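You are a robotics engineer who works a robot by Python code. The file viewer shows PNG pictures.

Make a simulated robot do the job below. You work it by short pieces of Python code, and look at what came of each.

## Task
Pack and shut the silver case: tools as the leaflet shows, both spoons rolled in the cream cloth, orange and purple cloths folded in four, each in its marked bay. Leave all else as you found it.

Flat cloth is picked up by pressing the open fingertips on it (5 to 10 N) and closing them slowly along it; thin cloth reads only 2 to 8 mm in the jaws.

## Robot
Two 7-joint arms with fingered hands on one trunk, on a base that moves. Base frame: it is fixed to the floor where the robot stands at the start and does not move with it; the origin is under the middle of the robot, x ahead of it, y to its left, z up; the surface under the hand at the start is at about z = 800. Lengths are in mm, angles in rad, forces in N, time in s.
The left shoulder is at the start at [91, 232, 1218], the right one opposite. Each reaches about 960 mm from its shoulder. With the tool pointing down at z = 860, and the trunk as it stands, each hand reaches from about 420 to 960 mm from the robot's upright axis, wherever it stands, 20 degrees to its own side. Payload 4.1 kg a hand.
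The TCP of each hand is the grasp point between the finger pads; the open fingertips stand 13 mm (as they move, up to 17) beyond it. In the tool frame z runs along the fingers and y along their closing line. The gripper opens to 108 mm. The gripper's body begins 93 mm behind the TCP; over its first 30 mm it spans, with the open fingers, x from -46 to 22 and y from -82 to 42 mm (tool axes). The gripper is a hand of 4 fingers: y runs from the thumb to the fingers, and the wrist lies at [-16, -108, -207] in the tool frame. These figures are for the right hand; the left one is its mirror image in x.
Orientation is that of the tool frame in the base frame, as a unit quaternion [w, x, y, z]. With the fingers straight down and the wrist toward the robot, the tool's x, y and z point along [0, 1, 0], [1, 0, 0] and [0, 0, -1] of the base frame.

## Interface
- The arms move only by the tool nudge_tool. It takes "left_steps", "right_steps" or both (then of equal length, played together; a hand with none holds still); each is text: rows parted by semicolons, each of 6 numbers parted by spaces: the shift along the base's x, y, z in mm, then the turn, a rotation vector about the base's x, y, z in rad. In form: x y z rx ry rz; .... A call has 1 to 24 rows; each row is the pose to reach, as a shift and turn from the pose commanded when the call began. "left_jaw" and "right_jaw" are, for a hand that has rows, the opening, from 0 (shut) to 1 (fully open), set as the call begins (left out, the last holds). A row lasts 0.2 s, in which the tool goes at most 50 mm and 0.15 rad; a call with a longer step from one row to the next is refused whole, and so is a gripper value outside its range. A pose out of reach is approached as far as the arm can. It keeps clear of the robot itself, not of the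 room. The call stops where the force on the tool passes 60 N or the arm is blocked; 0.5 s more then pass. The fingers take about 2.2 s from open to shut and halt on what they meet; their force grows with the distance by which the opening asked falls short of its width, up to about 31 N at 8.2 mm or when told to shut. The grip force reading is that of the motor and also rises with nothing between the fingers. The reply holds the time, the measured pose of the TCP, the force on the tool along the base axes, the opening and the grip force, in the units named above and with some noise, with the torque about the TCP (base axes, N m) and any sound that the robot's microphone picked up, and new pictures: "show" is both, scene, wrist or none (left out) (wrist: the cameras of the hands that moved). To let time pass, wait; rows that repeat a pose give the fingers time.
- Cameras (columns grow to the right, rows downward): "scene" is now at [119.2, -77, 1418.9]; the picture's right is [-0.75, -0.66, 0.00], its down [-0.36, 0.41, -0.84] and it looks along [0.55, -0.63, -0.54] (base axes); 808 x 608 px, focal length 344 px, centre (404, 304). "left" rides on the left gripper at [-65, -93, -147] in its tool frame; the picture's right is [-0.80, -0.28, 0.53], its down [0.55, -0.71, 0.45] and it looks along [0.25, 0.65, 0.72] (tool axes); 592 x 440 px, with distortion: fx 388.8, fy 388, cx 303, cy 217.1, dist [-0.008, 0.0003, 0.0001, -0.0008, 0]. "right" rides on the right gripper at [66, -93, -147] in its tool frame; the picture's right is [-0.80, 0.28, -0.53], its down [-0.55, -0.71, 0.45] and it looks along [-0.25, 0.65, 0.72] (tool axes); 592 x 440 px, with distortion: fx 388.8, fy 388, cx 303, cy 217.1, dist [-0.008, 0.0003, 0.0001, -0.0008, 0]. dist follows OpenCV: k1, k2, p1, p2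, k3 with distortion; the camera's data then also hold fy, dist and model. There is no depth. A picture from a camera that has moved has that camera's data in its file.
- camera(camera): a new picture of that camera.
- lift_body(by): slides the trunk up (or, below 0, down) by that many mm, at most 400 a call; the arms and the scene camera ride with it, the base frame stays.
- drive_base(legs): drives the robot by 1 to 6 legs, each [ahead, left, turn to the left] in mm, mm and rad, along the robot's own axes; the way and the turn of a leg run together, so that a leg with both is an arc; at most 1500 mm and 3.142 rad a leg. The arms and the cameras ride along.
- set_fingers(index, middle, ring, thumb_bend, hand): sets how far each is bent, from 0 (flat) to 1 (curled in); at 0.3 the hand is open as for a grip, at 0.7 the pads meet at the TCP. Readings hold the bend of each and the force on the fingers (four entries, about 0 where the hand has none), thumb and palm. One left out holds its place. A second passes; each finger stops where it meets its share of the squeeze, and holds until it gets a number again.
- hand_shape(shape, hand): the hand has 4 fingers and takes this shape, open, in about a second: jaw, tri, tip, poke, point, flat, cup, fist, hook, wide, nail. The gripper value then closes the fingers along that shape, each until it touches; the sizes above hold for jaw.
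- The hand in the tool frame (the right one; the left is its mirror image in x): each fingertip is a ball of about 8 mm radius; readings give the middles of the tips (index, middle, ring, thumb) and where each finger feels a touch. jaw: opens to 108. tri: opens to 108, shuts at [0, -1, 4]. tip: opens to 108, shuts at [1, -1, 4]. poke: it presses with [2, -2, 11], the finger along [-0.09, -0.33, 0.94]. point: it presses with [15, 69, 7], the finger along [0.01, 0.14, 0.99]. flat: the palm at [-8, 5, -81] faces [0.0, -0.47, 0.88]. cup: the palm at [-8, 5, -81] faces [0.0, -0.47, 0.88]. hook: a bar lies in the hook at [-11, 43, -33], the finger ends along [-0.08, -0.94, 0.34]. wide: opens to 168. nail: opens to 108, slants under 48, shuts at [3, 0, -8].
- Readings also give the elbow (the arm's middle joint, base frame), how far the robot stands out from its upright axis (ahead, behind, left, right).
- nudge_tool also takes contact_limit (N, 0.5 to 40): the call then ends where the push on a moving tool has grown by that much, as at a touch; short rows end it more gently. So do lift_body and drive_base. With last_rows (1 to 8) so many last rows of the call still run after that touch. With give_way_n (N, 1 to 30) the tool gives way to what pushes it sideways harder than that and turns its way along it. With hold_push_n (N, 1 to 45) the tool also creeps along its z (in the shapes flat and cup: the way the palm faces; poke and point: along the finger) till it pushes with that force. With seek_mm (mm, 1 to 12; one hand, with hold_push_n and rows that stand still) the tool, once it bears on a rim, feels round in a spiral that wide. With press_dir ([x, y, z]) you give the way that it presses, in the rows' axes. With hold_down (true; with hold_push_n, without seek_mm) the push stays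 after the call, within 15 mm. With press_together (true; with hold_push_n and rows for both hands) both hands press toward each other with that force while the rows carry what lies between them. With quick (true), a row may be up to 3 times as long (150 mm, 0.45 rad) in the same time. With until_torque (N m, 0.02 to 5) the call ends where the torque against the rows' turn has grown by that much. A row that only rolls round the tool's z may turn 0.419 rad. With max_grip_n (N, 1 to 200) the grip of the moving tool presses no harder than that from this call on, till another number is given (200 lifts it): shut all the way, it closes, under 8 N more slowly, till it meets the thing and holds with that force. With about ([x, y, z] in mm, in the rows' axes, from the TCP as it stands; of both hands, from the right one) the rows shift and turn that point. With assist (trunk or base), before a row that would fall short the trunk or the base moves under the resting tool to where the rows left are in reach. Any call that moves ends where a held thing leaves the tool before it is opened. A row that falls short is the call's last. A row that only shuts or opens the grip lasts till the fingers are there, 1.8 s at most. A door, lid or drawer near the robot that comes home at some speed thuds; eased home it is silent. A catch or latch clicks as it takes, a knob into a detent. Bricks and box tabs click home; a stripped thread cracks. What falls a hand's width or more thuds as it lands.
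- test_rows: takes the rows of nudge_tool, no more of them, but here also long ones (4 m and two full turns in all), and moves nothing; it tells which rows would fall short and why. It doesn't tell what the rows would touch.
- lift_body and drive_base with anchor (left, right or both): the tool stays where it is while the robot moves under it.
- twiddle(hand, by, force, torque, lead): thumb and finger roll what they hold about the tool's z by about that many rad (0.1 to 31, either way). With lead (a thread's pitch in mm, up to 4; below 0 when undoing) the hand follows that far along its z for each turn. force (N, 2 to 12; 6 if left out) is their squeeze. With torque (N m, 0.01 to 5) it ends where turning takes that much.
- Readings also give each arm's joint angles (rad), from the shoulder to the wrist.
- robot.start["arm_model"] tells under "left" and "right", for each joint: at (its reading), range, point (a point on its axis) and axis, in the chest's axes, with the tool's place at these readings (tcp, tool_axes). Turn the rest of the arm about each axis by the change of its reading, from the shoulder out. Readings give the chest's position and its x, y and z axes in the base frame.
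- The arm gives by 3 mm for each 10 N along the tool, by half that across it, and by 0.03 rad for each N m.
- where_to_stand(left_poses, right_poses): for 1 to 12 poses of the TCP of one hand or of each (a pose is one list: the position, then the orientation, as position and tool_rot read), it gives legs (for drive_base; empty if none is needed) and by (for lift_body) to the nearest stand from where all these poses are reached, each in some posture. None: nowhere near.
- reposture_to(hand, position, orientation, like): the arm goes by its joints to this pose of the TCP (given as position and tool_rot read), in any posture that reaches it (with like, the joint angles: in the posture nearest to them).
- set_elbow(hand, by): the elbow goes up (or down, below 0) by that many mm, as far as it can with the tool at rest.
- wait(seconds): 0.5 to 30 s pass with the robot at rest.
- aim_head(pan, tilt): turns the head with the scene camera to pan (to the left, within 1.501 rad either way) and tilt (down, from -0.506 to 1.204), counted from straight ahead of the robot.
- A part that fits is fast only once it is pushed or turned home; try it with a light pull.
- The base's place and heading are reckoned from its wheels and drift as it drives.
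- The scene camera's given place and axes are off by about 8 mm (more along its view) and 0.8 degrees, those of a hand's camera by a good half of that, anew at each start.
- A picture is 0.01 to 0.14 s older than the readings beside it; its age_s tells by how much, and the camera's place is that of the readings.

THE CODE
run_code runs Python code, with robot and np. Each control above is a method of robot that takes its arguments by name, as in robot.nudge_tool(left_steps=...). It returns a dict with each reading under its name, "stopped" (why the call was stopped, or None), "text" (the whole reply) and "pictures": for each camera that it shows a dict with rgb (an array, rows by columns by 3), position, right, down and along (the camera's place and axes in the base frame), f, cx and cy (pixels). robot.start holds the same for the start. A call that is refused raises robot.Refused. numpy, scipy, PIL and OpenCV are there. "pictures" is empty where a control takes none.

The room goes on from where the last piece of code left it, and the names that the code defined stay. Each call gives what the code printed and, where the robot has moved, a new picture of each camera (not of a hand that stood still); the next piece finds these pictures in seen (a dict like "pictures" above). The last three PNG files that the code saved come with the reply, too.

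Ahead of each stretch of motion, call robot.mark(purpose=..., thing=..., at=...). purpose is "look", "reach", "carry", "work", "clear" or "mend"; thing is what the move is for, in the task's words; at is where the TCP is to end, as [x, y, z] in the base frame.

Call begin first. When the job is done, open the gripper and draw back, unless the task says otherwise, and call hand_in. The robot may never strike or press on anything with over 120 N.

Request:
begin()

```text
The code runs in /workdir/runs/start0.
time: 0.0
left_position: [617.6, -16.3, 1197.7]
left_tool_rot: [-0.001, 0.707, 0.707, 0.0]
left_wrist_force: [-1.1, -0.6, 0.3]
left_wrist_torque: [0.03, 0.0, -0.01]
left_finger_gap: 107.5
left_grip_force: 0.0
left_shape: jaw
left_bend: [0.3, 0.3, 0.3, 0.3]
left_finger forces: [0.1, 0.1, 0.1, 0.0, 0.0, 0.0]
left_fingertips: [[-8.9, 60.5, 4.5], [9.6, 62.5, 4.2], [27.4, 61.4, 0.1], [7.0, -60.9, 1.7]]
left_joint angles: [1.777, 0.7, -1.065, 1.559, -1.887, 1.649, -1.948]
left_elbow: [443.5, 320.9, 1338.2]
right_position: [435.9, -516.5, 1196.7]
right_tool_rot: [-0.002, 0.707, 0.707, 0.0]
right_wrist_force: [0.8, 0.4, 0.0]
right_wrist_torque: [0.0, 0.0, 0.0]
right_finger_gap: 107.8
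right_grip_force: 0.1
right_shape: jaw
right_bend: [0.3, 0.3, 0.3, 0.3]
right_finger forces: [0.1, 0.0, 0.0, 0.1, 0.1, 0.1]
right_fingertips: [[9.0, 61.4, 4.0], [-9.6, 62.3, 3.5], [-28.5, 62.1, -0.3], [-6.9, -61.1, 2.1]]
right_joint angles: [-0.11, 1.543, 0.798, 1.801, -1.56, 1.614, -2.957]
right_elbow: [79.9, -624.2, 1203.0]
trunk travel left (down, up): [-700.0, 240.0]
robot x, y, heading: [-1.6, -0.1, 0.001]
stands out: [700.0, 289.0, 393.0, 684.0]
chest position: [4.0, -2.6, 1193.2]
chest axes: [[1.0, 0.0, -0.0033], [0.0, 1.0, 0.002], [0.0033, -0.002, 1.0]]
head pan, tilt: [-0.855, 0.567]
at 0 s; pictures: scene, right, left
```

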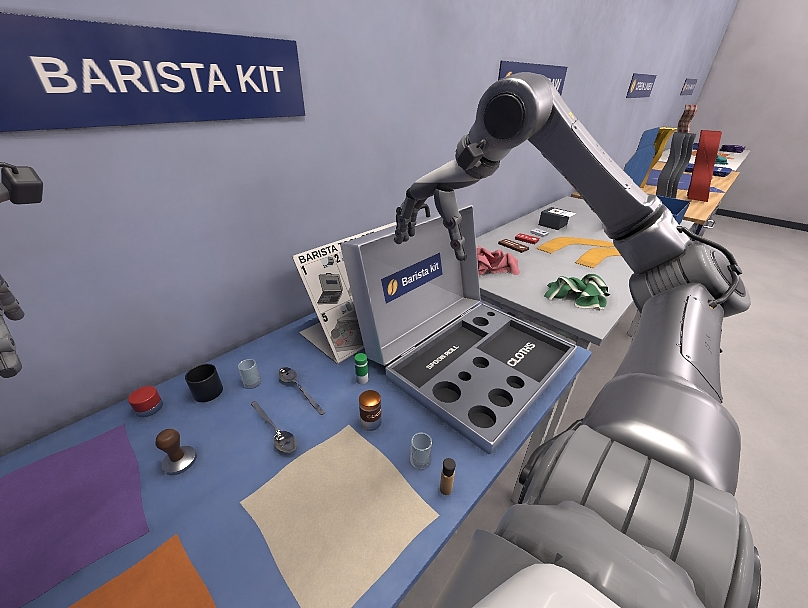

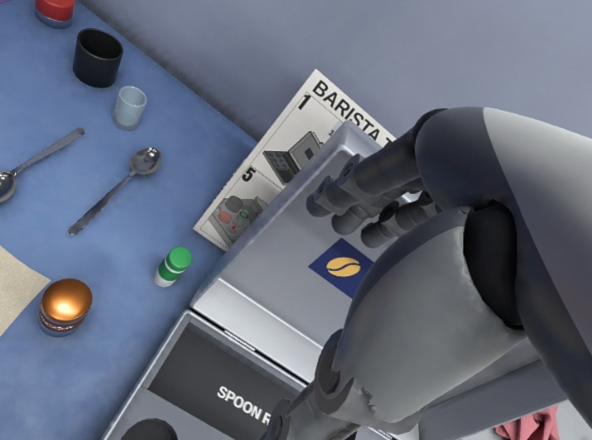

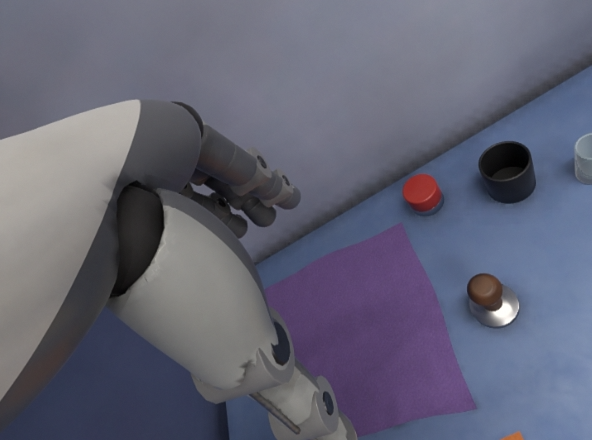

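```python
import pprint
s=robot.start
for k,v in s.items():
    if k not in('pictures','text'): print(k, v)
for k,p in s['pictures'].items():
    print(k,{a:(b if a!='rgb' else b.shape) for a,b in p.items()})
import os
print(os.getcwd(), os.listdir('.'))
print([m for m in dir(robot) if not m.startswith('_')])
```

```text
stopped None
time 0.0
left_position [617.6, -16.3, 1197.7]
left_tool_rot [-0.001, 0.707, 0.707, 0.0]
left_wrist_force [-1.1, -0.6, 0.3]
left_wrist_torque [0.03, 0.0, -0.01]
left_finger_gap 107.5
left_grip_force 0.0
left_shape jaw
left_bend [0.3, 0.3, 0.3, 0.3]
left_finger forces [0.1, 0.1, 0.1, 0.0, 0.0, 0.0]
left_fingertips [[-8.9, 60.5, 4.5], [9.6, 62.5, 4.2], [27.4, 61.4, 0.1], [7.0, -60.9, 1.7]]
left_joint angles [1.777, 0.7, -1.065, 1.559, -1.887, 1.649, -1.948]
left_elbow [443.5, 320.9, 1338.2]
right_position [435.9, -516.5, 1196.7]
right_tool_rot [-0.002, 0.707, 0.707, 0.0]
right_wrist_force [0.8, 0.4, 0.0]
right_wrist_torque [0.0, 0.0, 0.0]
right_finger_gap 107.8
right_grip_force 0.1
right_shape jaw
right_bend [0.3, 0.3, 0.3, 0.3]
right_finger forces [0.1, 0.0, 0.0, 0.1, 0.1, 0.1]
right_fingertips [[9.0, 61.4, 4.0], [-9.6, 62.3, 3.5], [-28.5, 62.1, -0.3], [-6.9, -61.1, 2.1]]
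right_joint angles [-0.11, 1.543, 0.798, 1.801, -1.56, 1.614, -2.957]
right_elbow [79.9, -624.2, 1203.0]
trunk travel left (down, up) [-700.0, 240.0]
robot x, y, heading [-1.6, -0.1, 0.001]
stands out [700.0, 289.0, 393.0, 684.0]
chest position [4.0, -2.6, 1193.2]
chest axes [[1.0, 0.0, -0.0033], [0.0, 1.0, 0.002], [0.0033, -0.002, 1.0]]
head pan, tilt [-0.855, 0.567]
arm_model {'left': {'at': [1.77605, 0.70005, -1.06448, 1.55875, -1.8874, 1.64951, -1.94814], 'range': [[-1.15192, 2.96706], [-0.40143, 2.56563], [-2.56563, 2.56563], [0.03491, 2.51327], [-2.86234, 2.86234], [-2.00713, 2.00713], [-3.00197, 3.00197]], 'point': [[66.0, 168.1, 0.2], [87.2, 234.0, 25.1], [190.7, 270.4, 59.2], [439.4, 326.1, 147.8], [493.6, 238.7, 187.5], [500.3, 6.7, 215.4], [533.7, 6.6, 171.7]], 'axis': [[0.001, -0.9559, -0.2936], [-0.207, -0.2874, 0.9352], [-0.9007, -0.3171, -0.2969], [0.3662, -0.1869, -0.9116], [-0.2445, 0.9259, -0.2881], [0.7392, 0.3703, 0.5626], [-0.6064, 0.0024, 0.7952]], 'slides': [False, False, False, False, False, False, False], 'tcp': [609.7, -10.1, 9.2], 'tool_axes': [[-0.0001, 1.0, -0.003], [1.0, 0.0001, 0.0057], [0.0057, -0.003, -1.0]]}, 'right': {'at': [-0.1103, 1.54287, 0.79692, 1.80066, -1.5612, 1.61373, -2.95606], 'range': [[-1.15192, 2.96706], [-0.40143, 2.56563], [-2.56563, 2.56563], [0.03491, 2.51327], [-2.86234, 2.86234], [-2.00713, 2.00713], [-3.00197, 3.00197]], 'point': [[66.0, -163.2, 0.9], [63.6, -236.8, 1.1], [59.5, -351.5, -1.6], [74.3, -620.6, 12.1], [158.4, -632.0, 82.4], [318.4, -526.2, 216.0], [351.7, -526.3, 172.3]], 'axis': [[-0.001, -0.9547, 0.2975], [-0.9943, 0.0327, 0.1017], [-0.0354, -0.9991, -0.0241], [-0.6406, 0.0041, 0.7679], [0.7549, 0.1861, 0.6288], [-0.1464, 0.9825, -0.1149], [0.6062, -0.0027, -0.7953]], 'slides': [False, False, False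, False, False, False, False], 'tcp': [427.7, -510.6, 9.6], 'tool_axes': [[0.0003, 1.0, -0.0032], [1.0, -0.0003, 0.0055], [0.0055, -0.0032, -1.0]]}}
scene {'position': array([ 119.2,  -77. , 1418.9]), 'right': array([-0.7542, -0.6566,  0.0012]), 'down': array([-0.3559,  0.4073, -0.8411]), 'along': array([ 0.5518, -0.6348, -0.5409]), 'f': 344.3, 'cx': 404.0, 'cy': 304.0, 'age_s': 0.043, 'rgb': (608, 808, 3)}
right {'position': array([ 342.7, -449.3, 1344.9]), 'right': array([ 0.2828, -0.7986,  0.5314]), 'down': array([-0.7057, -0.5484, -0.4486]), 'along': array([ 0.6496, -0.2482, -0.7186]), 'f': 388.8, 'cx': 303.0, 'cy': 217.1, 'fy': 388.0, 'dist': array([-0.008 ,  0.0003,  0.0001, -0.0008,  0.    ]), 'model': 'radial', 'age_s': 0.036, 'rgb': (440, 592, 3)}
left {'position': array([ 525.8,  -81.4, 1345.5]), 'right': array([-0.2832, -0.7965, -0.5341]), 'down': array([-0.705 ,  0.5505, -0.4471]), 'along': array([ 0.6502,  0.2499, -0.7175]), 'f': 388.8, 'cx': 303.0, 'cy': 217.1, 'fy': 388.0, 'dist': array([-0.008 ,  0.0003,  0.0001, -0.0008,  0.    ]), 'model': 'radial', 'age_s': 0.051, 'rgb': (440, 592, 3)}
/workdir/runs/start0 ['now.json', '.link', '.new', '.mark', '.shown', 'printed.txt', 'pics']
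['Refused', 'start']
at 0 s; pictures: none, as the robot has not moved
```

```python
import numpy as np, cv2
from PIL import Image
from scipy.spatial.transform import Rotation as Rot
np.set_printoptions(precision=1,suppress=True)
def save(p,name,box=None,s=3):
    im=Image.fromarray(p['rgb'] if isinstance(p,dict) else p)
    if box: im=im.crop(box)
    im=im.resize((int(im.width*s),int(im.height*s)),Image.LANCZOS); im.save(name)
def ray(p,u,v):
    x=(u-p['cx'])/p['f']; y=(v-p['cy'])/p.get('fy',p['f'])
    if 'dist' in p:
        K=np.array([[p['f'],0,p['cx']],[0,p['fy'],p['cy']],[0,0,1]])
        x,y=cv2.undistortPoints(np.array([[[u,v]]],float),K,np.array(p['dist']))[0,0]
    d=np.array(p['along'])+x*np.array(p['right'])+y*np.array(p['down'])
    return np.array(p['position'],float),d/np.linalg.norm(d)
def onz(p,u,v,z=800):
    o,d=ray(p,u,v); return o+d*(z-o[2])/d[2]
def proj(p,X):
    X=np.array(X,float)-p['position']
    x=X@p['right']/(X@p['along']); y=X@p['down']/(X@p['along'])
    if 'dist' in p:
        k1,k2,p1,p2,k3=p['dist']; r2=x*x+y*y
        x,y=x*(1+k1*r2+k2*r2*r2)+2*p1*x*y+p2*(r2+2*x*x), y*(1+k1*r2+k2*r2*r2)+p1*(r2+2*y*y)+2*p2*x*y
    return np.array([p['cx']+p['f']*x,p['cy']+p.get('fy',p['f'])*y])
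def tri(*obs):
    A=np.zeros((3,3));b=np.zeros(3);rs=[]
    for p,u,v in obs:
        o,d=ray(p,u,v);M=np.eye(3)-np.outer(d,d);A+=M;b+=M@o;rs.append((o,M))
    X=np.linalg.solve(A,b)
    return X,[round(float(np.linalg.norm(M@(X-o))),1) for o,M in rs]
P0=robot.start['pictures']
save(P0['scene'],'a.png',(280,190,620,470),4)
save(P0['scene'],'b.png',(100,330,480,530),4)
save(P0['right'],'c.png',(0,0,420,440),3)
for n,uv in dict(red=(146,408),black=(206,392),glass=(250,381),tamp=(179,461),green=(362,380),cocoa=(371,422),glass2=(421,460),brush=(446,490),cr1=(349,425),cr2=(438,516),cr3=(240,502),pur=(124,426),pur2=(149,532),ora=(178,535),casefl=(491,454),casebl=(385,378),tabedge=(400,600),tabedge2=(591,352),tabback=(0,455),tabback2=(310,312)).items():
    print(n,onz(P0['scene'],*uv))
```

```text
red [904.2 -92.4 800. ]
black [ 851.  -202.2  800. ]
glass [ 806.  -289.1  800. ]
tamp [709.4 -90.4 800. ]
green [ 600.6 -472.8  800. ]
cocoa [ 493.9 -399.6  800. ]
glass2 [ 356.4 -401.   800. ]
brush [ 285.6 -384.8  800. ]
cr1 [ 524.  -363.1  800. ]
cr2 [ 270.1 -339.4  800. ]
cr3 [ 545.6 -130.   800. ]
pur [884.8 -44.9 800. ]
pur2 [611.9  -8.7 800. ]
ora [571.4 -38.1 800. ]
casefl [ 259.9 -502.3  800. ]
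casebl [ 562.5 -515.2  800. ]
tabedge [ 243.9 -212.6  800. ]
tabedge2 [ 206.3 -956.8  800. ]
tabback [989.1 136.5 800. ]
tabback2 [ 946.3 -569.3  800. ]
at 0 s; pictures: a.png, b.png, c.png
```

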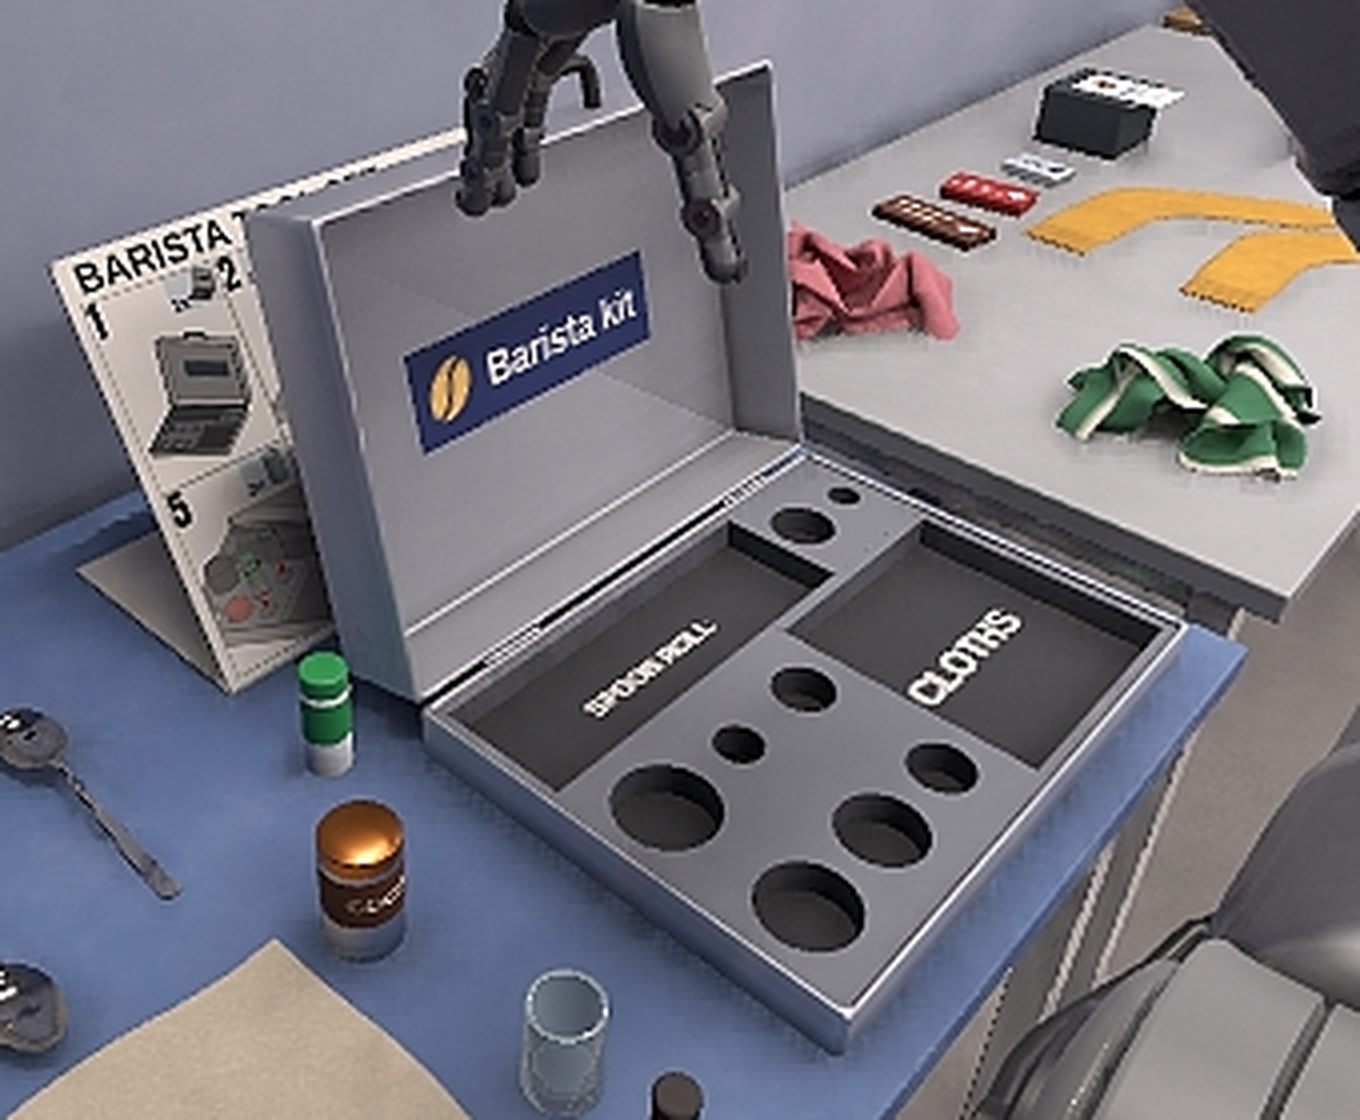

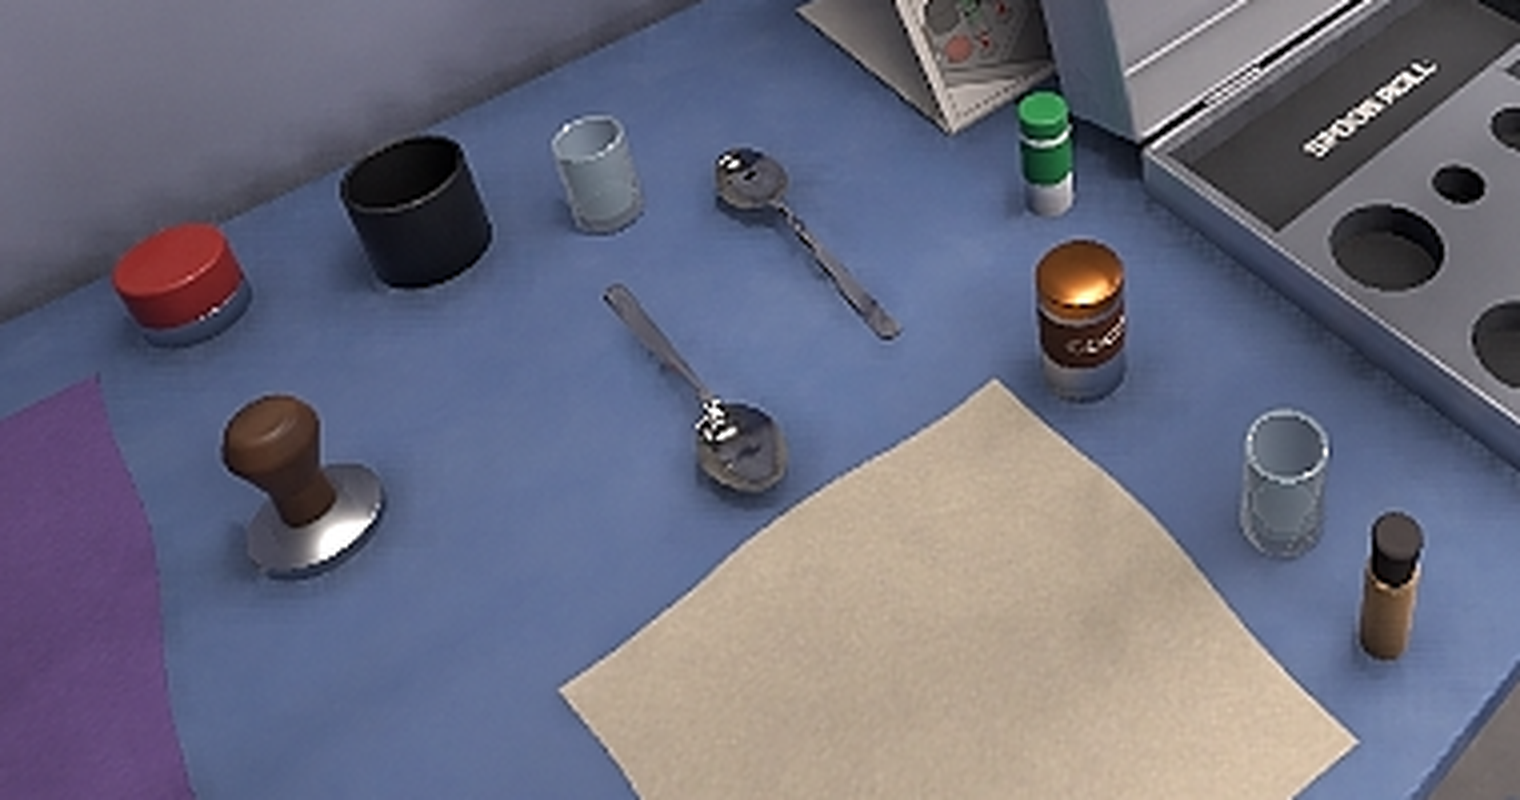

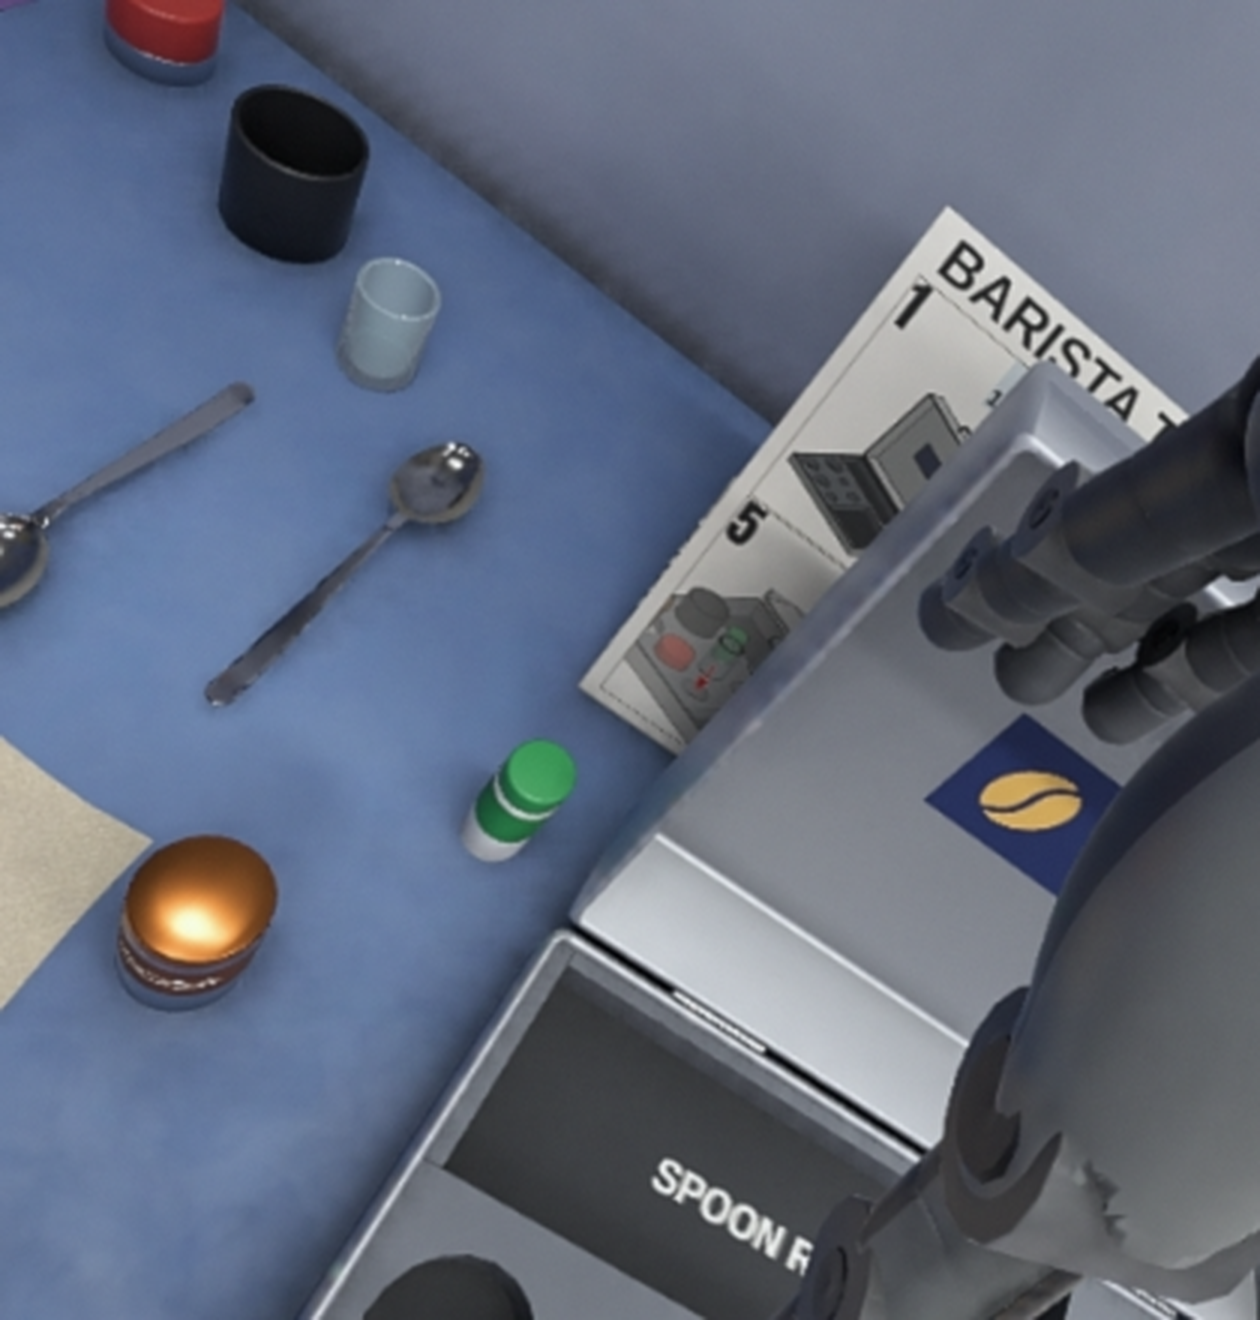

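```python
robot.mark(purpose="look",thing="table and cloths",at=[618,-16,1198])
r=robot.aim_head(pan=0.0,tilt=0.85)
S1=r['pictures']['scene']
print({a:b for a,b in S1.items() if a!='rgb'})
save(S1,'a.png',None,2)
```

```text
{'position': array([ 139.7,   -2.8, 1392.8]), 'right': array([ 0., -1., -0.]), 'down': array([-0.8,  0. , -0.7]), 'along': array([ 0.7,  0. , -0.8]), 'f': 344.3, 'cx': 404.0, 'cy': 304.0, 'age_s': 0.046}
at 2 s; pictures: scene, a.png
```

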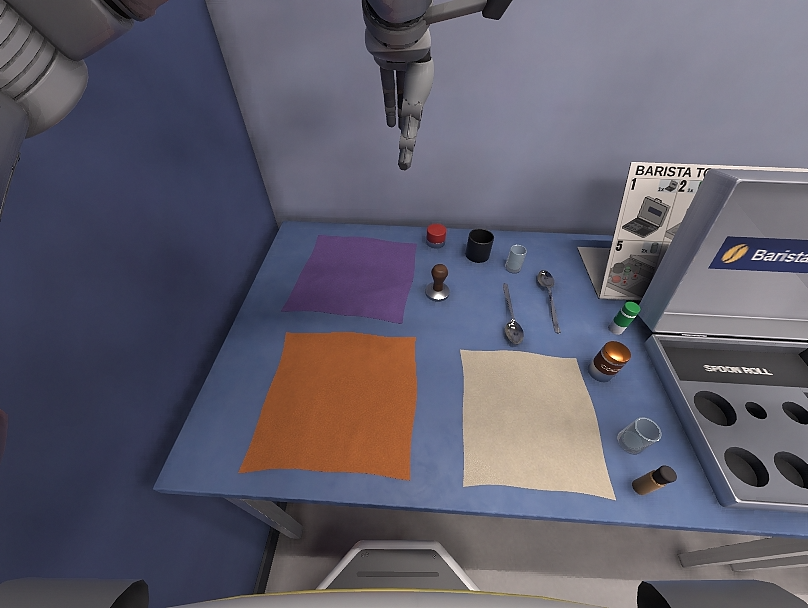

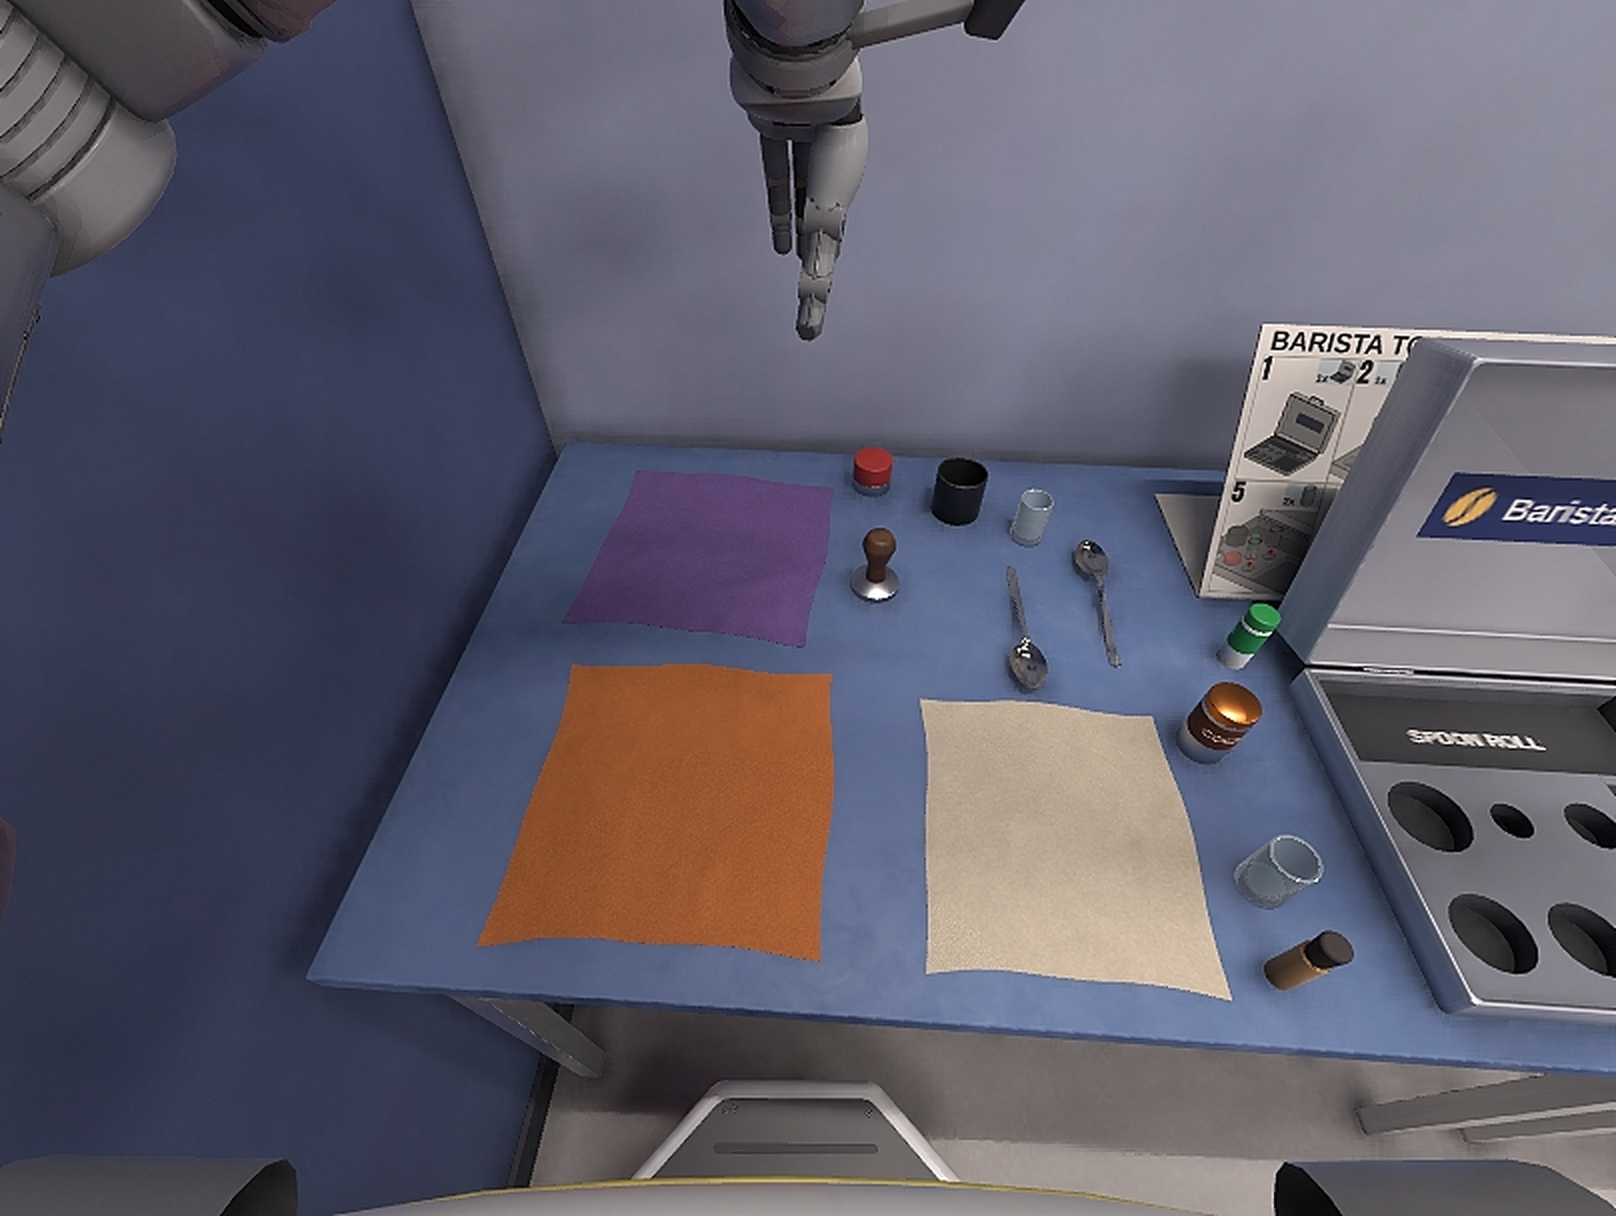

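```python
np.set_printoptions(precision=3,suppress=True)
print({a:b for a,b in S1.items() if a!='rgb'})
np.set_printoptions(precision=1,suppress=True)
S0=P0['scene'];R0=P0['right'];L0=P0['left']
for n,uv in dict(tabFL=(154,488),tabBL=(283,222),tabFR=(806,531),oFL=(239.5,472.5),oFR=(410,480),oBR=(415.5,337.5),oBL=(286,332.5),pFL=(283,311),pFR=(402.5,323),pBR=(416,244),pBL=(318.5,235.5),cFL=(463.5,486.5),cFR=(615.5,499),cBR=(576.5,358.5),cBL=(460.5,350),leafL=(600,298),leafB=(577.5,247)).items():
    print(n,onz(S1,*uv))
print('floor wall',onz(S1,257,585,0),onz(S1,271,540,0))
print('tri cBR',tri((S1,576.5,358.5),(S0,349,425),(R0,50.5,280)))
print('tri pBR',tri((S1,416,244),(S0,124.5,425),(L0,402,224)))
print('tri pFR',tri((S1,402.5,323),(S0,149,532),(L0,476.5,409)))
print('leaf TL',tri((S1,631.5,162),(S0,292,255.5),(R0,316,69)))
print('leaf BL',tri((S1,600,298),(S0,338,363.5),(R0,193.5,229)))
print('lid top front L',tri((S1,738,180.5),(S0,359.5,245),(R0,343,145)))
print('lid top back L',tri((S1,710,169),(S0,341,243),(R0,347,121)))
print('case BL',tri((S1,652,335),(S0,386,367.5),(R0,187,311)))
```

```text
{'position': array([ 139.7,   -2.8, 1392.8]), 'right': array([ 0.001, -1.   , -0.002]), 'down': array([-0.754,  0.001, -0.656]), 'along': array([ 0.656,  0.002, -0.754]), 'f': 344.3, 'cx': 404.0, 'cy': 304.0, 'age_s': 0.046}
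tabFL [275.3 388.4 800. ]
tabBL [968.9 347.8 800. ]
tabFR [ 219.4 -583.4  800. ]
oFL [297.8 262.  800. ]
oFR [286.9 -11.  800. ]
oBR [561.9 -25.4 800. ]
oBL [575.1 250.2 800. ]
pFL [634.7 270.4 800. ]
pFR [600.5   2.1 800. ]
pBR [869.2 -33.2 800. ]
pBL [906.3 235.2 800. ]
cFL [277.6 -94.4 800. ]
cFR [ 260.4 -324.5  800. ]
cBR [ 510.3 -346.9  800. ]
cBL [ 530.6 -116.7  800. ]
leafL [ 673.4 -454.6  800. ]
leafB [ 856.1 -462.8  800. ]
floor wall [183.1 461.2   0. ] [300.3 447.1   0. ]
tri cBR (array([ 518.2, -359. ,  793.5]), [7.4, 9.5, 5.4])
tri pBR (array([895.9, -41.5, 784.5]), [8.8, 7.8, 3.4])
tri pFR (array([607. ,  -3.7, 798.3]), [7.1, 7.1, 1.1])
leaf TL (array([ 850.3, -486.5, 1048.7]), [11.1, 6.3, 6.1])
leaf BL (array([ 694.4, -474.3,  784.7]), [7.1, 9.1, 3.0])
lid top front L (array([ 655.3, -540.2, 1114.3]), [10.1, 6.7, 5.6])
lid top back L (array([ 716.9, -539.7, 1101.3]), [9.9, 7.1, 4.1])
case BL (array([ 562.5, -523.8,  814.2]), [8.4, 11.3, 7.5])
at 2 s; pictures: none, as the robot has not moved
```

```python
from scipy.optimize import least_squares
AM=robot.start['arm_model']
def q2R(q): return Rot.from_quat([q[1],q[2],q[3],q[0]]).as_matrix()
def R2q(R):
    q=Rot.from_matrix(R).as_quat(); return [float(q[3]),float(q[0]),float(q[1]),float(q[2])]
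def rv(v): return Rot.from_rotvec(v).as_matrix()
def rod(a,t):
    K=np.array([[0,-a[2],a[1]],[a[2],0,-a[0]],[-a[1],a[0],0]]); return np.eye(3)+np.sin(t)*K+(1-np.cos(t))*K@K
RD=np.array([[0,1,0],[1,0,0],[0,0,-1.]]).T
def Rdown(yaw=0,pitch=0,roll=0):
    # yaw about base z (tool y heading); pitch>0: fingers point forward (along tool y heading); roll about heading
    return rv([0,0,yaw])@rv([roll,0,0])@rv([0,-pitch,0])@RD
for h in AM:
    AM[h]['ax']=[np.array(a)/np.linalg.norm(a) for a in AM[h]['axis']]
def fk(h,q):
    m=AM[h];R=np.eye(3);t=np.zeros(3);pts=[];axs=[]
    for i in range(7):
        p=np.array(m['point'][i]);a=m['ax'][i]
        pts.append(R@p+t);axs.append(R@a)
        Ri=rod(a,q[i]-m['at'][i]); t=R@(p-Ri@p)+t; R=R@Ri
    return R@np.array(m['tcp'])+t, R@np.array(m['tool_axes']).T, np.array(pts), np.array(axs)
def ik(h,p,R,q0,chest,it=60,w=0.0):
    # chest=(pos,Rc)
    cp,Rc=chest; pt=Rc.T@(np.array(p)-cp); Rt=Rc.T@R; q=np.array(q0,float); rg=np.array(AM[h]['range'])
    for k in range(it):
        x,Rx,pts,axs=fk(h,q)
        e=np.r_[(pt-x)/300,Rot.from_matrix(Rt@Rx.T).as_rotvec()]
        if np.linalg.norm(e)<1e-3 and k>0: break
        J=np.array([np.r_[np.cross(axs[i],x-pts[i])/300,axs[i]] for i in range(7)]).T
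        mar=np.minimum(q-rg[:,0],rg[:,1]-q); W=np.diag(np.clip(mar/0.4,0.02,1))
        n=np.linalg.norm(e); 
        if n>0.4: e=e*0.4/n
        dq=W@J.T@np.linalg.solve(J@W@J.T+1e-3*np.eye(6),e)
        q=np.clip(q+dq,rg[:,0]+0.02,rg[:,1]-0.02)
    x,Rx,pts,axs=fk(h,q)
    err=np.linalg.norm(pt-x)+300*np.linalg.norm(Rot.from_matrix(Rt@Rx.T).as_rotvec())
    return q,err,(pts@Rc.T+cp)
def chest_of(r): return np.array(r['chest position']),np.array(r['chest axes']).T
LAST=r
for h in('left','right'):
    x,R,pts,axs=fk(h,r[h+'_joint angles']);cp,Rc=chest_of(r)
    print(h,Rc@x+cp,r[h+'_position']);print(pts@Rc.T+cp); print(np.linalg.norm(np.diff(pts,axis=0),axis=1))
print(r['text'])
t=robot.test_rows(right_steps="300 -100 0 0 0 0")
print(t)
```

```text
left [ 614.   -12.3 1200.7] [617.7, -16.1, 1197.8]
[[  70.   165.5 1193.5]
 [  91.3  231.3 1218.5]
 [ 194.9  267.6 1252.4]
 [ 443.8  323.1 1340.5]
 [ 498.3  235.7 1379.9]
 [ 505.3    3.6 1407.4]
 [ 538.6    3.7 1363.6]]
[ 73.6 114.9 269.8 110.2 233.8  55. ]
right [ 432.  -513.3 1200.4] [436.0, -516.3, 1196.4]
[[  70.  -165.8 1193.6]
 [  67.6 -239.4 1193.6]
 [  63.5 -354.1 1190.7]
 [  78.4 -623.2 1203.8]
 [ 162.8 -634.9 1273.8]
 [ 323.4 -529.7 1407.1]
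 [ 356.5 -529.6 1363.3]]
[ 73.6 114.8 269.9 110.2 233.8  54.9]
time: 1.6
left_position: [617.7, -16.1, 1197.8]
left_tool_rot: [-0.001, 0.707, 0.707, 0.0]
left_wrist_force: [-0.1, -0.6, -0.3]
left_wrist_torque: [-0.04, 0.01, -0.01]
left_finger_gap: 107.5
left_grip_force: 0.1
left_shape: jaw
left_bend: [0.3, 0.3, 0.3, 0.3]
left_finger forces: [0.0, 0.0, 0.1, 0.0, 0.1, 0.0]
left_fingertips: [[-8.9, 60.5, 4.5], [9.6, 62.5, 4.2], [27.4, 61.4, 0.1], [7.0, -60.9, 1.7]]
left_joint angles: [1.777, 0.7, -1.065, 1.557, -1.887, 1.651, -1.95]
left_elbow: [443.5, 320.9, 1338.2]
right_position: [436.0, -516.3, 1196.4]
right_tool_rot: [-0.002, 0.707, 0.707, 0.0]
right_wrist_force: [0.4, 0.1, -0.5]
right_wrist_torque: [-0.01, 0.0, -0.02]
right_finger_gap: 107.8
right_grip_force: 0.1
right_shape: jaw
right_bend: [0.3, 0.3, 0.3, 0.3]
right_finger forces: [0.0, 0.1, 0.1, 0.0, 0.1, 0.0]
right_fingertips: [[9.0, 61.4, 4.0], [-9.6, 62.3, 3.5], [-28.5, 62.1, -0.3], [-6.9, -61.1, 2.1]]
right_joint angles: [-0.11, 1.543, 0.796, 1.799, -1.56, 1.613, -2.955]
right_elbow: [79.9, -624.2, 1203.0]
trunk travel left (down, up): [-700.0, 240.0]
robot x, y, heading: [-1.6, -0.1, 0.001]
stands out: [700.0, 289.0, 393.0, 684.0]
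chest position: [4.0, -2.6, 1193.2]
chest axes: [[1.0, 0.0, -0.0033], [0.0, 1.0, 0.002], [0.0033, -0.002, 1.0]]
head pan, tilt: [0.002, 0.852]
{'stopped': None, 'text': 'right hand would fall short: row 1 (row 1: joint 7 at its end (1 is at the shoulder); short by 270.0 mm and 0.0 rad; another posture of the arm reaches the last pose; with assist the robot looks for a place from which the rows are in reach)\nright fingertips at the last pose, as now bent (base frame): [[795.0, -605.0, 1195.0], [796.0, -624.0, 1195.0], [796.0, -642.0, 1199.0], [673.0, -621.0, 1197.0]]', 'right hand would fall short': 'row 1 (row 1: joint 7 at its end (1 is at the shoulder); short by 270.0 mm and 0.0 rad; another posture of the arm reaches the last pose; with assist the robot looks for a place from which the rows are in reach)', 'right fingertips at the last pose, as now bent (base frame)': [[795.0, -605.0, 1195.0], [796.0, -624.0, 1195.0], [796.0, -642.0, 1199.0], [673.0, -621.0, 1197.0]], 'pictures': {}}
at 2 s; pictures: scene
```

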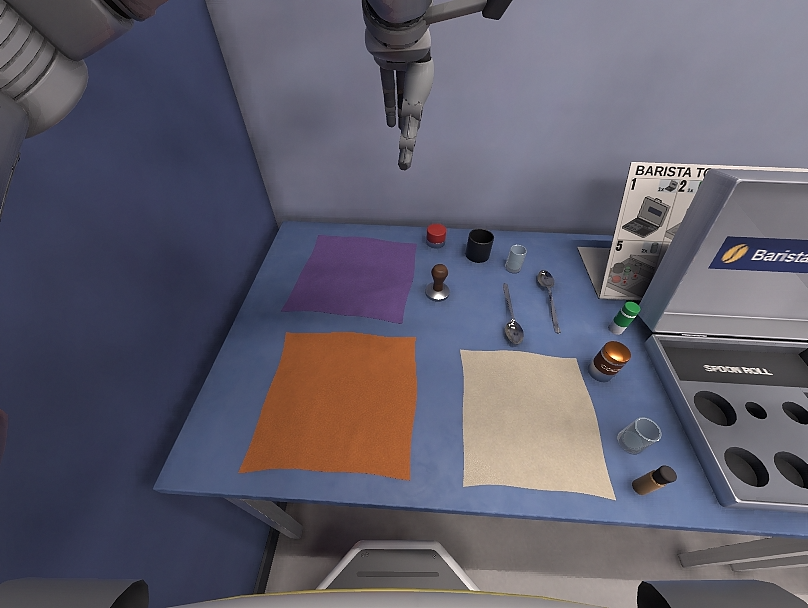

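```python
holes0=dict(A=(447,392),B=(464.7,376),C=(481,362.3),D=(482,416.5),E=(500.5,398),F=(515.5,382),G=(480.7,321.3),H=(491,314))
for k,uv in holes0.items(): print(k,onz(S0,*uv,830))
for k,uv in dict(FL=(491.5,444),FR=(576,346),BR=(481,302.5),BL=(386,367.5),sp1=(419,387.5),sp2=(488,334),sp3=(462.5,320),cl1=(477,348),cl2=(539,382.5),cl3=(571,346),cl4=(510,320)).items(): print(k,onz(S0,*uv,830))
ch=chest_of(r)
def best_ik(h,p,R,ch,n=6,seed=0):
    rng=np.random.default_rng(seed);rg=np.array(AM[h]['range']);out=[]
    for i in range(n):
        q0=np.array(r[h+'_joint angles']) if i==0 else rng.uniform(rg[:,0],rg[:,1])*0.7
        q,e,pts=ik(h,p,R,q0,ch,80)
        if e<2: out.append((q,pts))
    return out
np.set_printoptions(precision=2,suppress=True,linewidth=200)
for p,yaw in [((600,-300,860),0),((400,-300,860),0),((400,-300,860),1.2),((320,-200,860),1.2),((850,-200,860),0),((800,0,860),0.3)]:
    print(p,yaw)
    for q,pts in best_ik('right',p,Rdown(yaw),ch,8): print('   ',q,pts[3].round())
```

```text
A [ 404.9 -554.4  830. ]
B [ 402.2 -623.8  830. ]
C [ 397.6 -691.4  830. ]
D [ 310.3 -546.7  830. ]
E [ 305.2 -618.1  830. ]
F [ 302.  -685.3  830. ]
G [ 488.9 -845.4  830. ]
H [ 484.9 -899.2  830. ]
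FL [ 262.9 -501.4  830. ]
FR [ 239.8 -913.4  830. ]
BR [ 541.1 -936.2  830. ]
BL [ 563.9 -521.5  830. ]
sp1 [ 461.3 -523.4  830. ]
sp2 [ 442.3 -805.6  830. ]
sp3 [ 532.7 -815.9  830. ]
cl1 [ 433.9 -733.   830. ]
cl2 [ 259.9 -719.9  830. ]
cl3 [ 249.8 -904.7  830. ]
cl4 [ 427.1 -908.1  830. ]
(600, -300, 860) 0
    [ 0.76  1.21 -0.86  1.88 -2.29  1.07 -2.23] [ 275. -563. 1124.]
    [ 0.33  0.51  0.11  1.92 -2.67  1.6  -2.98] [ 226. -419.  890.]
    [ 1.72 -0.38  2.15  1.89 -0.76 -1.2  -1.43] [ 406.  -14. 1180.]
    [ 0.39 -0.    0.17  2.02 -0.01 -1.74 -0.06] [ 247. -232.  850.]
    [ 0.71  1.19 -0.78  1.88 -2.3   1.11 -2.27] [ 270. -562. 1108.]
(400, -300, 860) 0
    [-0.    1.15 -0.15  2.46 -2.44  1.37 -2.28] [ 100. -588. 1034.]
    [-0.11  0.45  0.3   2.47 -2.58  1.74 -2.98] [  55. -416.  853.]
    [ 1.68 -0.38  2.26  2.49 -0.58 -1.62 -1.89] [ 405.  -16. 1163.]
    [ 0.3   1.44 -0.58  2.48 -2.47  1.2  -1.94] [ 154. -612. 1141.]
(400, -300, 860) 1.2
    [ 0.01  0.62  0.26  2.05 -1.85  1.75  2.25] [ 104. -468.  887.]
    [ 1.57 -0.17  2.16  2.09 -1.12 -1.99 -2.86] [ 445.  -93. 1154.]
    [ 0.06  1.34 -0.35  2.05 -1.46  0.93  2.33] [ 114. -608. 1096.]
    [-0.03  0.95  0.02  2.04 -1.68  1.38  2.33] [  93. -551.  969.]
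    [-1.09  2.44  0.38  2.37  1.83  0.09 -0.51] [ 254. -517. 1369.]
(320, -200, 860) 1.2
    [ 1.21  1.49 -1.75  2.43 -2.08  0.42 -2.98] [ 249. -583. 1246.]
    [-0.09  0.48  0.13  2.39 -2.    1.78  2.48] [  67. -420.  854.]
    [ 1.21  1.49 -1.75  2.43 -2.08  0.42 -2.98] [ 249. -583. 1246.]
    [ 0.35  1.39 -0.75  2.4  -1.86  0.77  2.93] [ 165. -606. 1125.]
    [-0.05  0.87 -0.11  2.38 -1.89  1.38  2.66] [  84. -530.  942.]
    [ 1.21  1.49 -1.75  2.43 -2.08  0.42 -2.98] [ 249. -583. 1245.]
(850, -200, 860) 0
    [ 1.05  0.49 -0.5   0.81 -2.49  1.06 -2.85] [ 431. -340. 1064.]
    [ 0.98  0.38 -0.17  0.85 -2.75  1.14 -2.98] [ 423. -314. 1031.]
    [ 1.66 -0.11  2.37  0.73 -1.65 -0.61 -0.44] [ 453. -105. 1186.]
    [ 1.73  0.5  -2.55  1.18  1.33 -0.21  1.56] [ 470. -278. 1268.]
    [ 1.02 -0.05  0.35  0.89 -0.22 -1.19  0.04] [ 413. -171. 1009.]
    [ 1.21  0.61 -1.05  0.76 -2.08  0.88 -2.69] [ 445. -356. 1121.]
(800, 0, 860) 0.3
    [ 1.02  0.18 -0.34  0.93 -2.71  1.17 -2.98] [ 427. -235. 1022.]
    [ 1.02  0.18 -0.34  0.93 -2.71  1.17 -2.98] [ 427. -235. 1021.]
    [ 1.8  -0.38  2.43  0.81 -1.55 -0.62 -0.57] [ 399.   -3. 1196.]
    [ 1.46  0.46 -1.74  1.24  1.01 -0.71  1.18] [ 472. -277. 1177.]
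    [ 0.94 -0.12 -0.16  1.03  0.05 -1.26  0.19] [ 386. -137.  982.]
    [ 1.26  0.39 -1.08  0.85 -2.13  0.91 -2.69] [ 461. -273. 1114.]
at 2 s; pictures: none, as the robot has not moved
```

```python
print('handle',[onz(S0,424,205,z) for z in(1120,1135,1150)])
print('lid TR front',[onz(S0,472,206,z) for z in(1110,1120,1130)], 'lid TL',onz(S0,359.5,245,1120))
CAMT={'right':dict(p=np.array([66,-93,-147.]),R=np.array([[-0.80,0.28,-0.53],[-0.55,-0.71,0.45],[-0.25,0.65,0.72]]).T)}
for h in('left','right'):
    Rt=q2R(robot.start[h+'_tool_rot']);pt=np.array(robot.start[h+'_position']);p=P0[h]
    CAMT[h]=dict(p=Rt.T@(p['position']-pt),R=Rt.T@np.array([p['right'],p['down'],p['along']]).T)
    print(h,CAMT[h])
def camat(h,p,R):
    c=dict(P0[h]);c.pop('rgb');c['position']=np.array(p)+R@CAMT[h]['p'];M=R@CAMT[h]['R'];c['right'],c['down'],c['along']=M.T;return c
occ=np.array([(300,195),(350,155),(412,128),(440,104),(520,108),(600,130),(600,450),(255,450),(278,398),(312,382),(322,335),(338,298),(355,245),(325,232)],np.float32)
def freeness(uv):
    u,v=uv; return min(u,v,592-u,440-v,-cv2.pointPolygonTest(occ,(float(u),float(v)),True))
ey=np.array([-0.058,-0.998,0]);BLf=np.array([690,-472,803.]);up=np.array([160,-10,250.])
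corn=[BLf+ey*a+up*b for a in(10,210,410) for b in(0.03,0.5,0.9)]
def chest_at(x,y,th=0,dz=0): return np.array([x+5,y-2.5,1193+dz]),rv([0,0,th])
QN=np.array([0.9,0.8,-0.7,1.5,0.8,-1.0,0.5]);QC=np.array(r['right_joint angles'])
rng=np.random.default_rng(0);res=[]
for i in range(6000):
    cpos=np.array([rng.uniform(735,790),rng.uniform(-740,-560),rng.uniform(1180,1400)])
    R=Rdown(rng.uniform(-1.6,1.6),rng.uniform(-0.7,0.7),rng.uniform(-0.7,0.7))
    p=cpos-R@CAMT['right']['p'];c=camat('right',p,R)
    if min((X-cpos)@c['along'] for X in corn)<50: continue
    f=min(freeness(proj(c,X)) for X in corn)
    tips=np.array([[9,70,12],[-28,70,8],[-7,-70,10],[-10,80,-80]])@R.T+p
    if f>0 and tips[:,0].max()<890 and tips[:,2].min()>1110: res.append((cpos[2],f,cpos,p,R))
res.sort(key=lambda a:a[0]);print(len(res))
for a in res[:14]:
    R=a[4];print(a[2].round(),round(a[1]),a[3].round(),'z',R[:,2],'y',R[:,1],'wrist',(a[3]+R@[-16,-108,-207]).round())
```

```text
handle [array([ 729.36, -866.84, 1120.  ]), array([ 698.74, -827.21, 1135.  ]), array([ 668.12, -787.57, 1150.  ])]
lid TR front [array([ 636.14, -979.75, 1110.  ]), array([ 619.4 , -950.53, 1120.  ]), array([ 602.67, -921.3 , 1130.  ])] lid TL [ 654.06 -543.69 1120.  ]
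left {'p': array([ -64.89,  -92.01, -147.76]), 'R': array([[-0.8 ,  0.55,  0.25],
       [-0.28, -0.7 ,  0.65],
       [ 0.53,  0.45,  0.72]])}
right {'p': array([  67.62,  -93.62, -147.75]), 'R': array([[-0.8 , -0.55, -0.25],
       [ 0.28, -0.7 ,  0.65],
       [-0.53,  0.45,  0.72]])}
2
[ 786. -643. 1379.] 3 [ 720. -650. 1204.] z [-0.06  0.54 -0.84] y [ 0.11 -0.83 -0.54] wrist [ 705. -674. 1436.]
[ 761. -614. 1388.] 2 [ 704. -626. 1210.] z [-0.04  0.52 -0.85] y [ 0.16 -0.84 -0.52] wrist [ 679. -647. 1442.]
at 2 s; pictures: none, as the robot has not moved
```

```python
corn=[BLf+ey*a+up*b for a in(200,410) for b in(0.03,0.9)]
rng=np.random.default_rng(0);res=[]
for i in range(20000):
    cpos=np.array([rng.uniform(735,770),rng.uniform(-800,-640),rng.uniform(1200,1330)])
    ang=(rng.uniform(-1.2,1.2),rng.uniform(-0.7,0.7),rng.uniform(-0.7,0.7))
    R=Rdown(*ang)
    p=cpos-R@CAMT['right']['p']
    tips=np.array([[9,70,12],[-28,70,8],[-7,-70,10],[-10,80,-80]])@R.T+p
    if tips[:,0].max()>890 or (tips[:,2]<np.where(tips[:,0]<750,1170,1090)).any(): continue
    c=camat('right',p,R)
    if min((X-cpos)@c['along'] for X in corn)<50: continue
    f=min(freeness(proj(c,X)) for X in corn)
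    if f>0 : res.append((cpos[2],f,cpos,p,R,ang))
res.sort(key=lambda a:a[0]);print(len(res))
for a in res[:25]:
    R=a[4];print(a[2].round(),round(a[1]),a[3].round(),np.array(a[5]),'wrist',(a[3]+R@[-16,-108,-207]).round())
```

```text
21
[ 735. -707. 1300.] 43 [ 818. -770. 1145.] [ 0.98 -0.6  -0.22] wrist [ 805. -727. 1374.]
[ 739. -671. 1306.] 16 [ 777. -777. 1157.] [ 0.53 -0.68 -0.27] wrist [ 795. -714. 1381.]
[ 749. -724. 1306.] 17 [ 760. -821. 1146.] [ 0.12 -0.57 -0.18] wrist [ 777. -793. 1378.]
[ 769. -757. 1312.] 1 [ 743. -852. 1152.] [-0.2  -0.6  -0.18] wrist [ 776. -833. 1382.]
[ 742. -740. 1314.] 13 [ 801. -779. 1140.] [ 1.07 -0.6  -0.02] wrist [ 825. -761. 1372.]
[ 739. -766. 1314.] 14 [ 779. -848. 1150.] [ 0.47 -0.57 -0.14] wrist [ 791. -824. 1383.]
[ 760. -750. 1315.] 53 [ 834. -790. 1147.] [ 1.15 -0.6  -0.1 ] wrist [ 840. -761. 1379.]
[ 752. -656. 1315.] 18 [ 771. -772. 1169.] [ 0.21 -0.6  -0.31] wrist [ 786. -713. 1395.]
[ 738. -712. 1315.] 7 [ 772. -800. 1153.] [ 0.04 -0.39 -0.13] wrist [ 751. -787. 1386.]
[ 738. -734. 1320.] 8 [ 782. -807. 1153.] [ 0.43 -0.51 -0.1 ] wrist [ 785. -797. 1387.]
[ 743. -746. 1321.] 12 [ 819. -773. 1151.] [ 1.08 -0.5  -0.07] wrist [ 820. -769. 1385.]
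[ 765. -673. 1323.] 20 [ 766. -786. 1174.] [ 0.15 -0.66 -0.28] wrist [ 799. -733. 1399.]
[ 757. -703. 1324.] 18 [ 801. -773. 1155.] [ 0.82 -0.69 -0.07] wrist [ 833. -738. 1384.]
[ 740. -751. 1325.] 24 [ 828. -788. 1164.] [ 1.12 -0.54 -0.17] wrist [ 813. -767. 1396.]
[ 760. -771. 1326.] 21 [ 767. -840. 1151.] [-0.01 -0.52 -0.01] wrist [ 775. -855. 1385.]
[ 742. -763. 1327.] 61 [ 820. -805. 1161.] [ 1.11 -0.58 -0.12] wrist [ 820. -778. 1394.]
[ 755. -717. 1327.] 5 [ 756. -817. 1168.] [-0.03 -0.54 -0.19] wrist [ 771. -788. 1400.]
[ 735. -704. 1328.] 58 [ 814. -775. 1173.] [ 0.96 -0.64 -0.23] wrist [ 805. -724. 1401.]
[ 742. -645. 1328.] 39 [ 786. -759. 1186.] [ 0.55 -0.69 -0.33] wrist [ 797. -683. 1407.]
[ 744. -790. 1328.] 10 [ 831. -792. 1162.] [ 1.18 -0.38 -0.08] wrist [ 820. -812. 1395.]
[ 751. -749. 1329.] 36 [ 808. -779. 1153.] [ 1.2  -0.61  0.02] wrist [ 838. -759. 1384.]
at 2 s; pictures: none, as the robot has not moved
```

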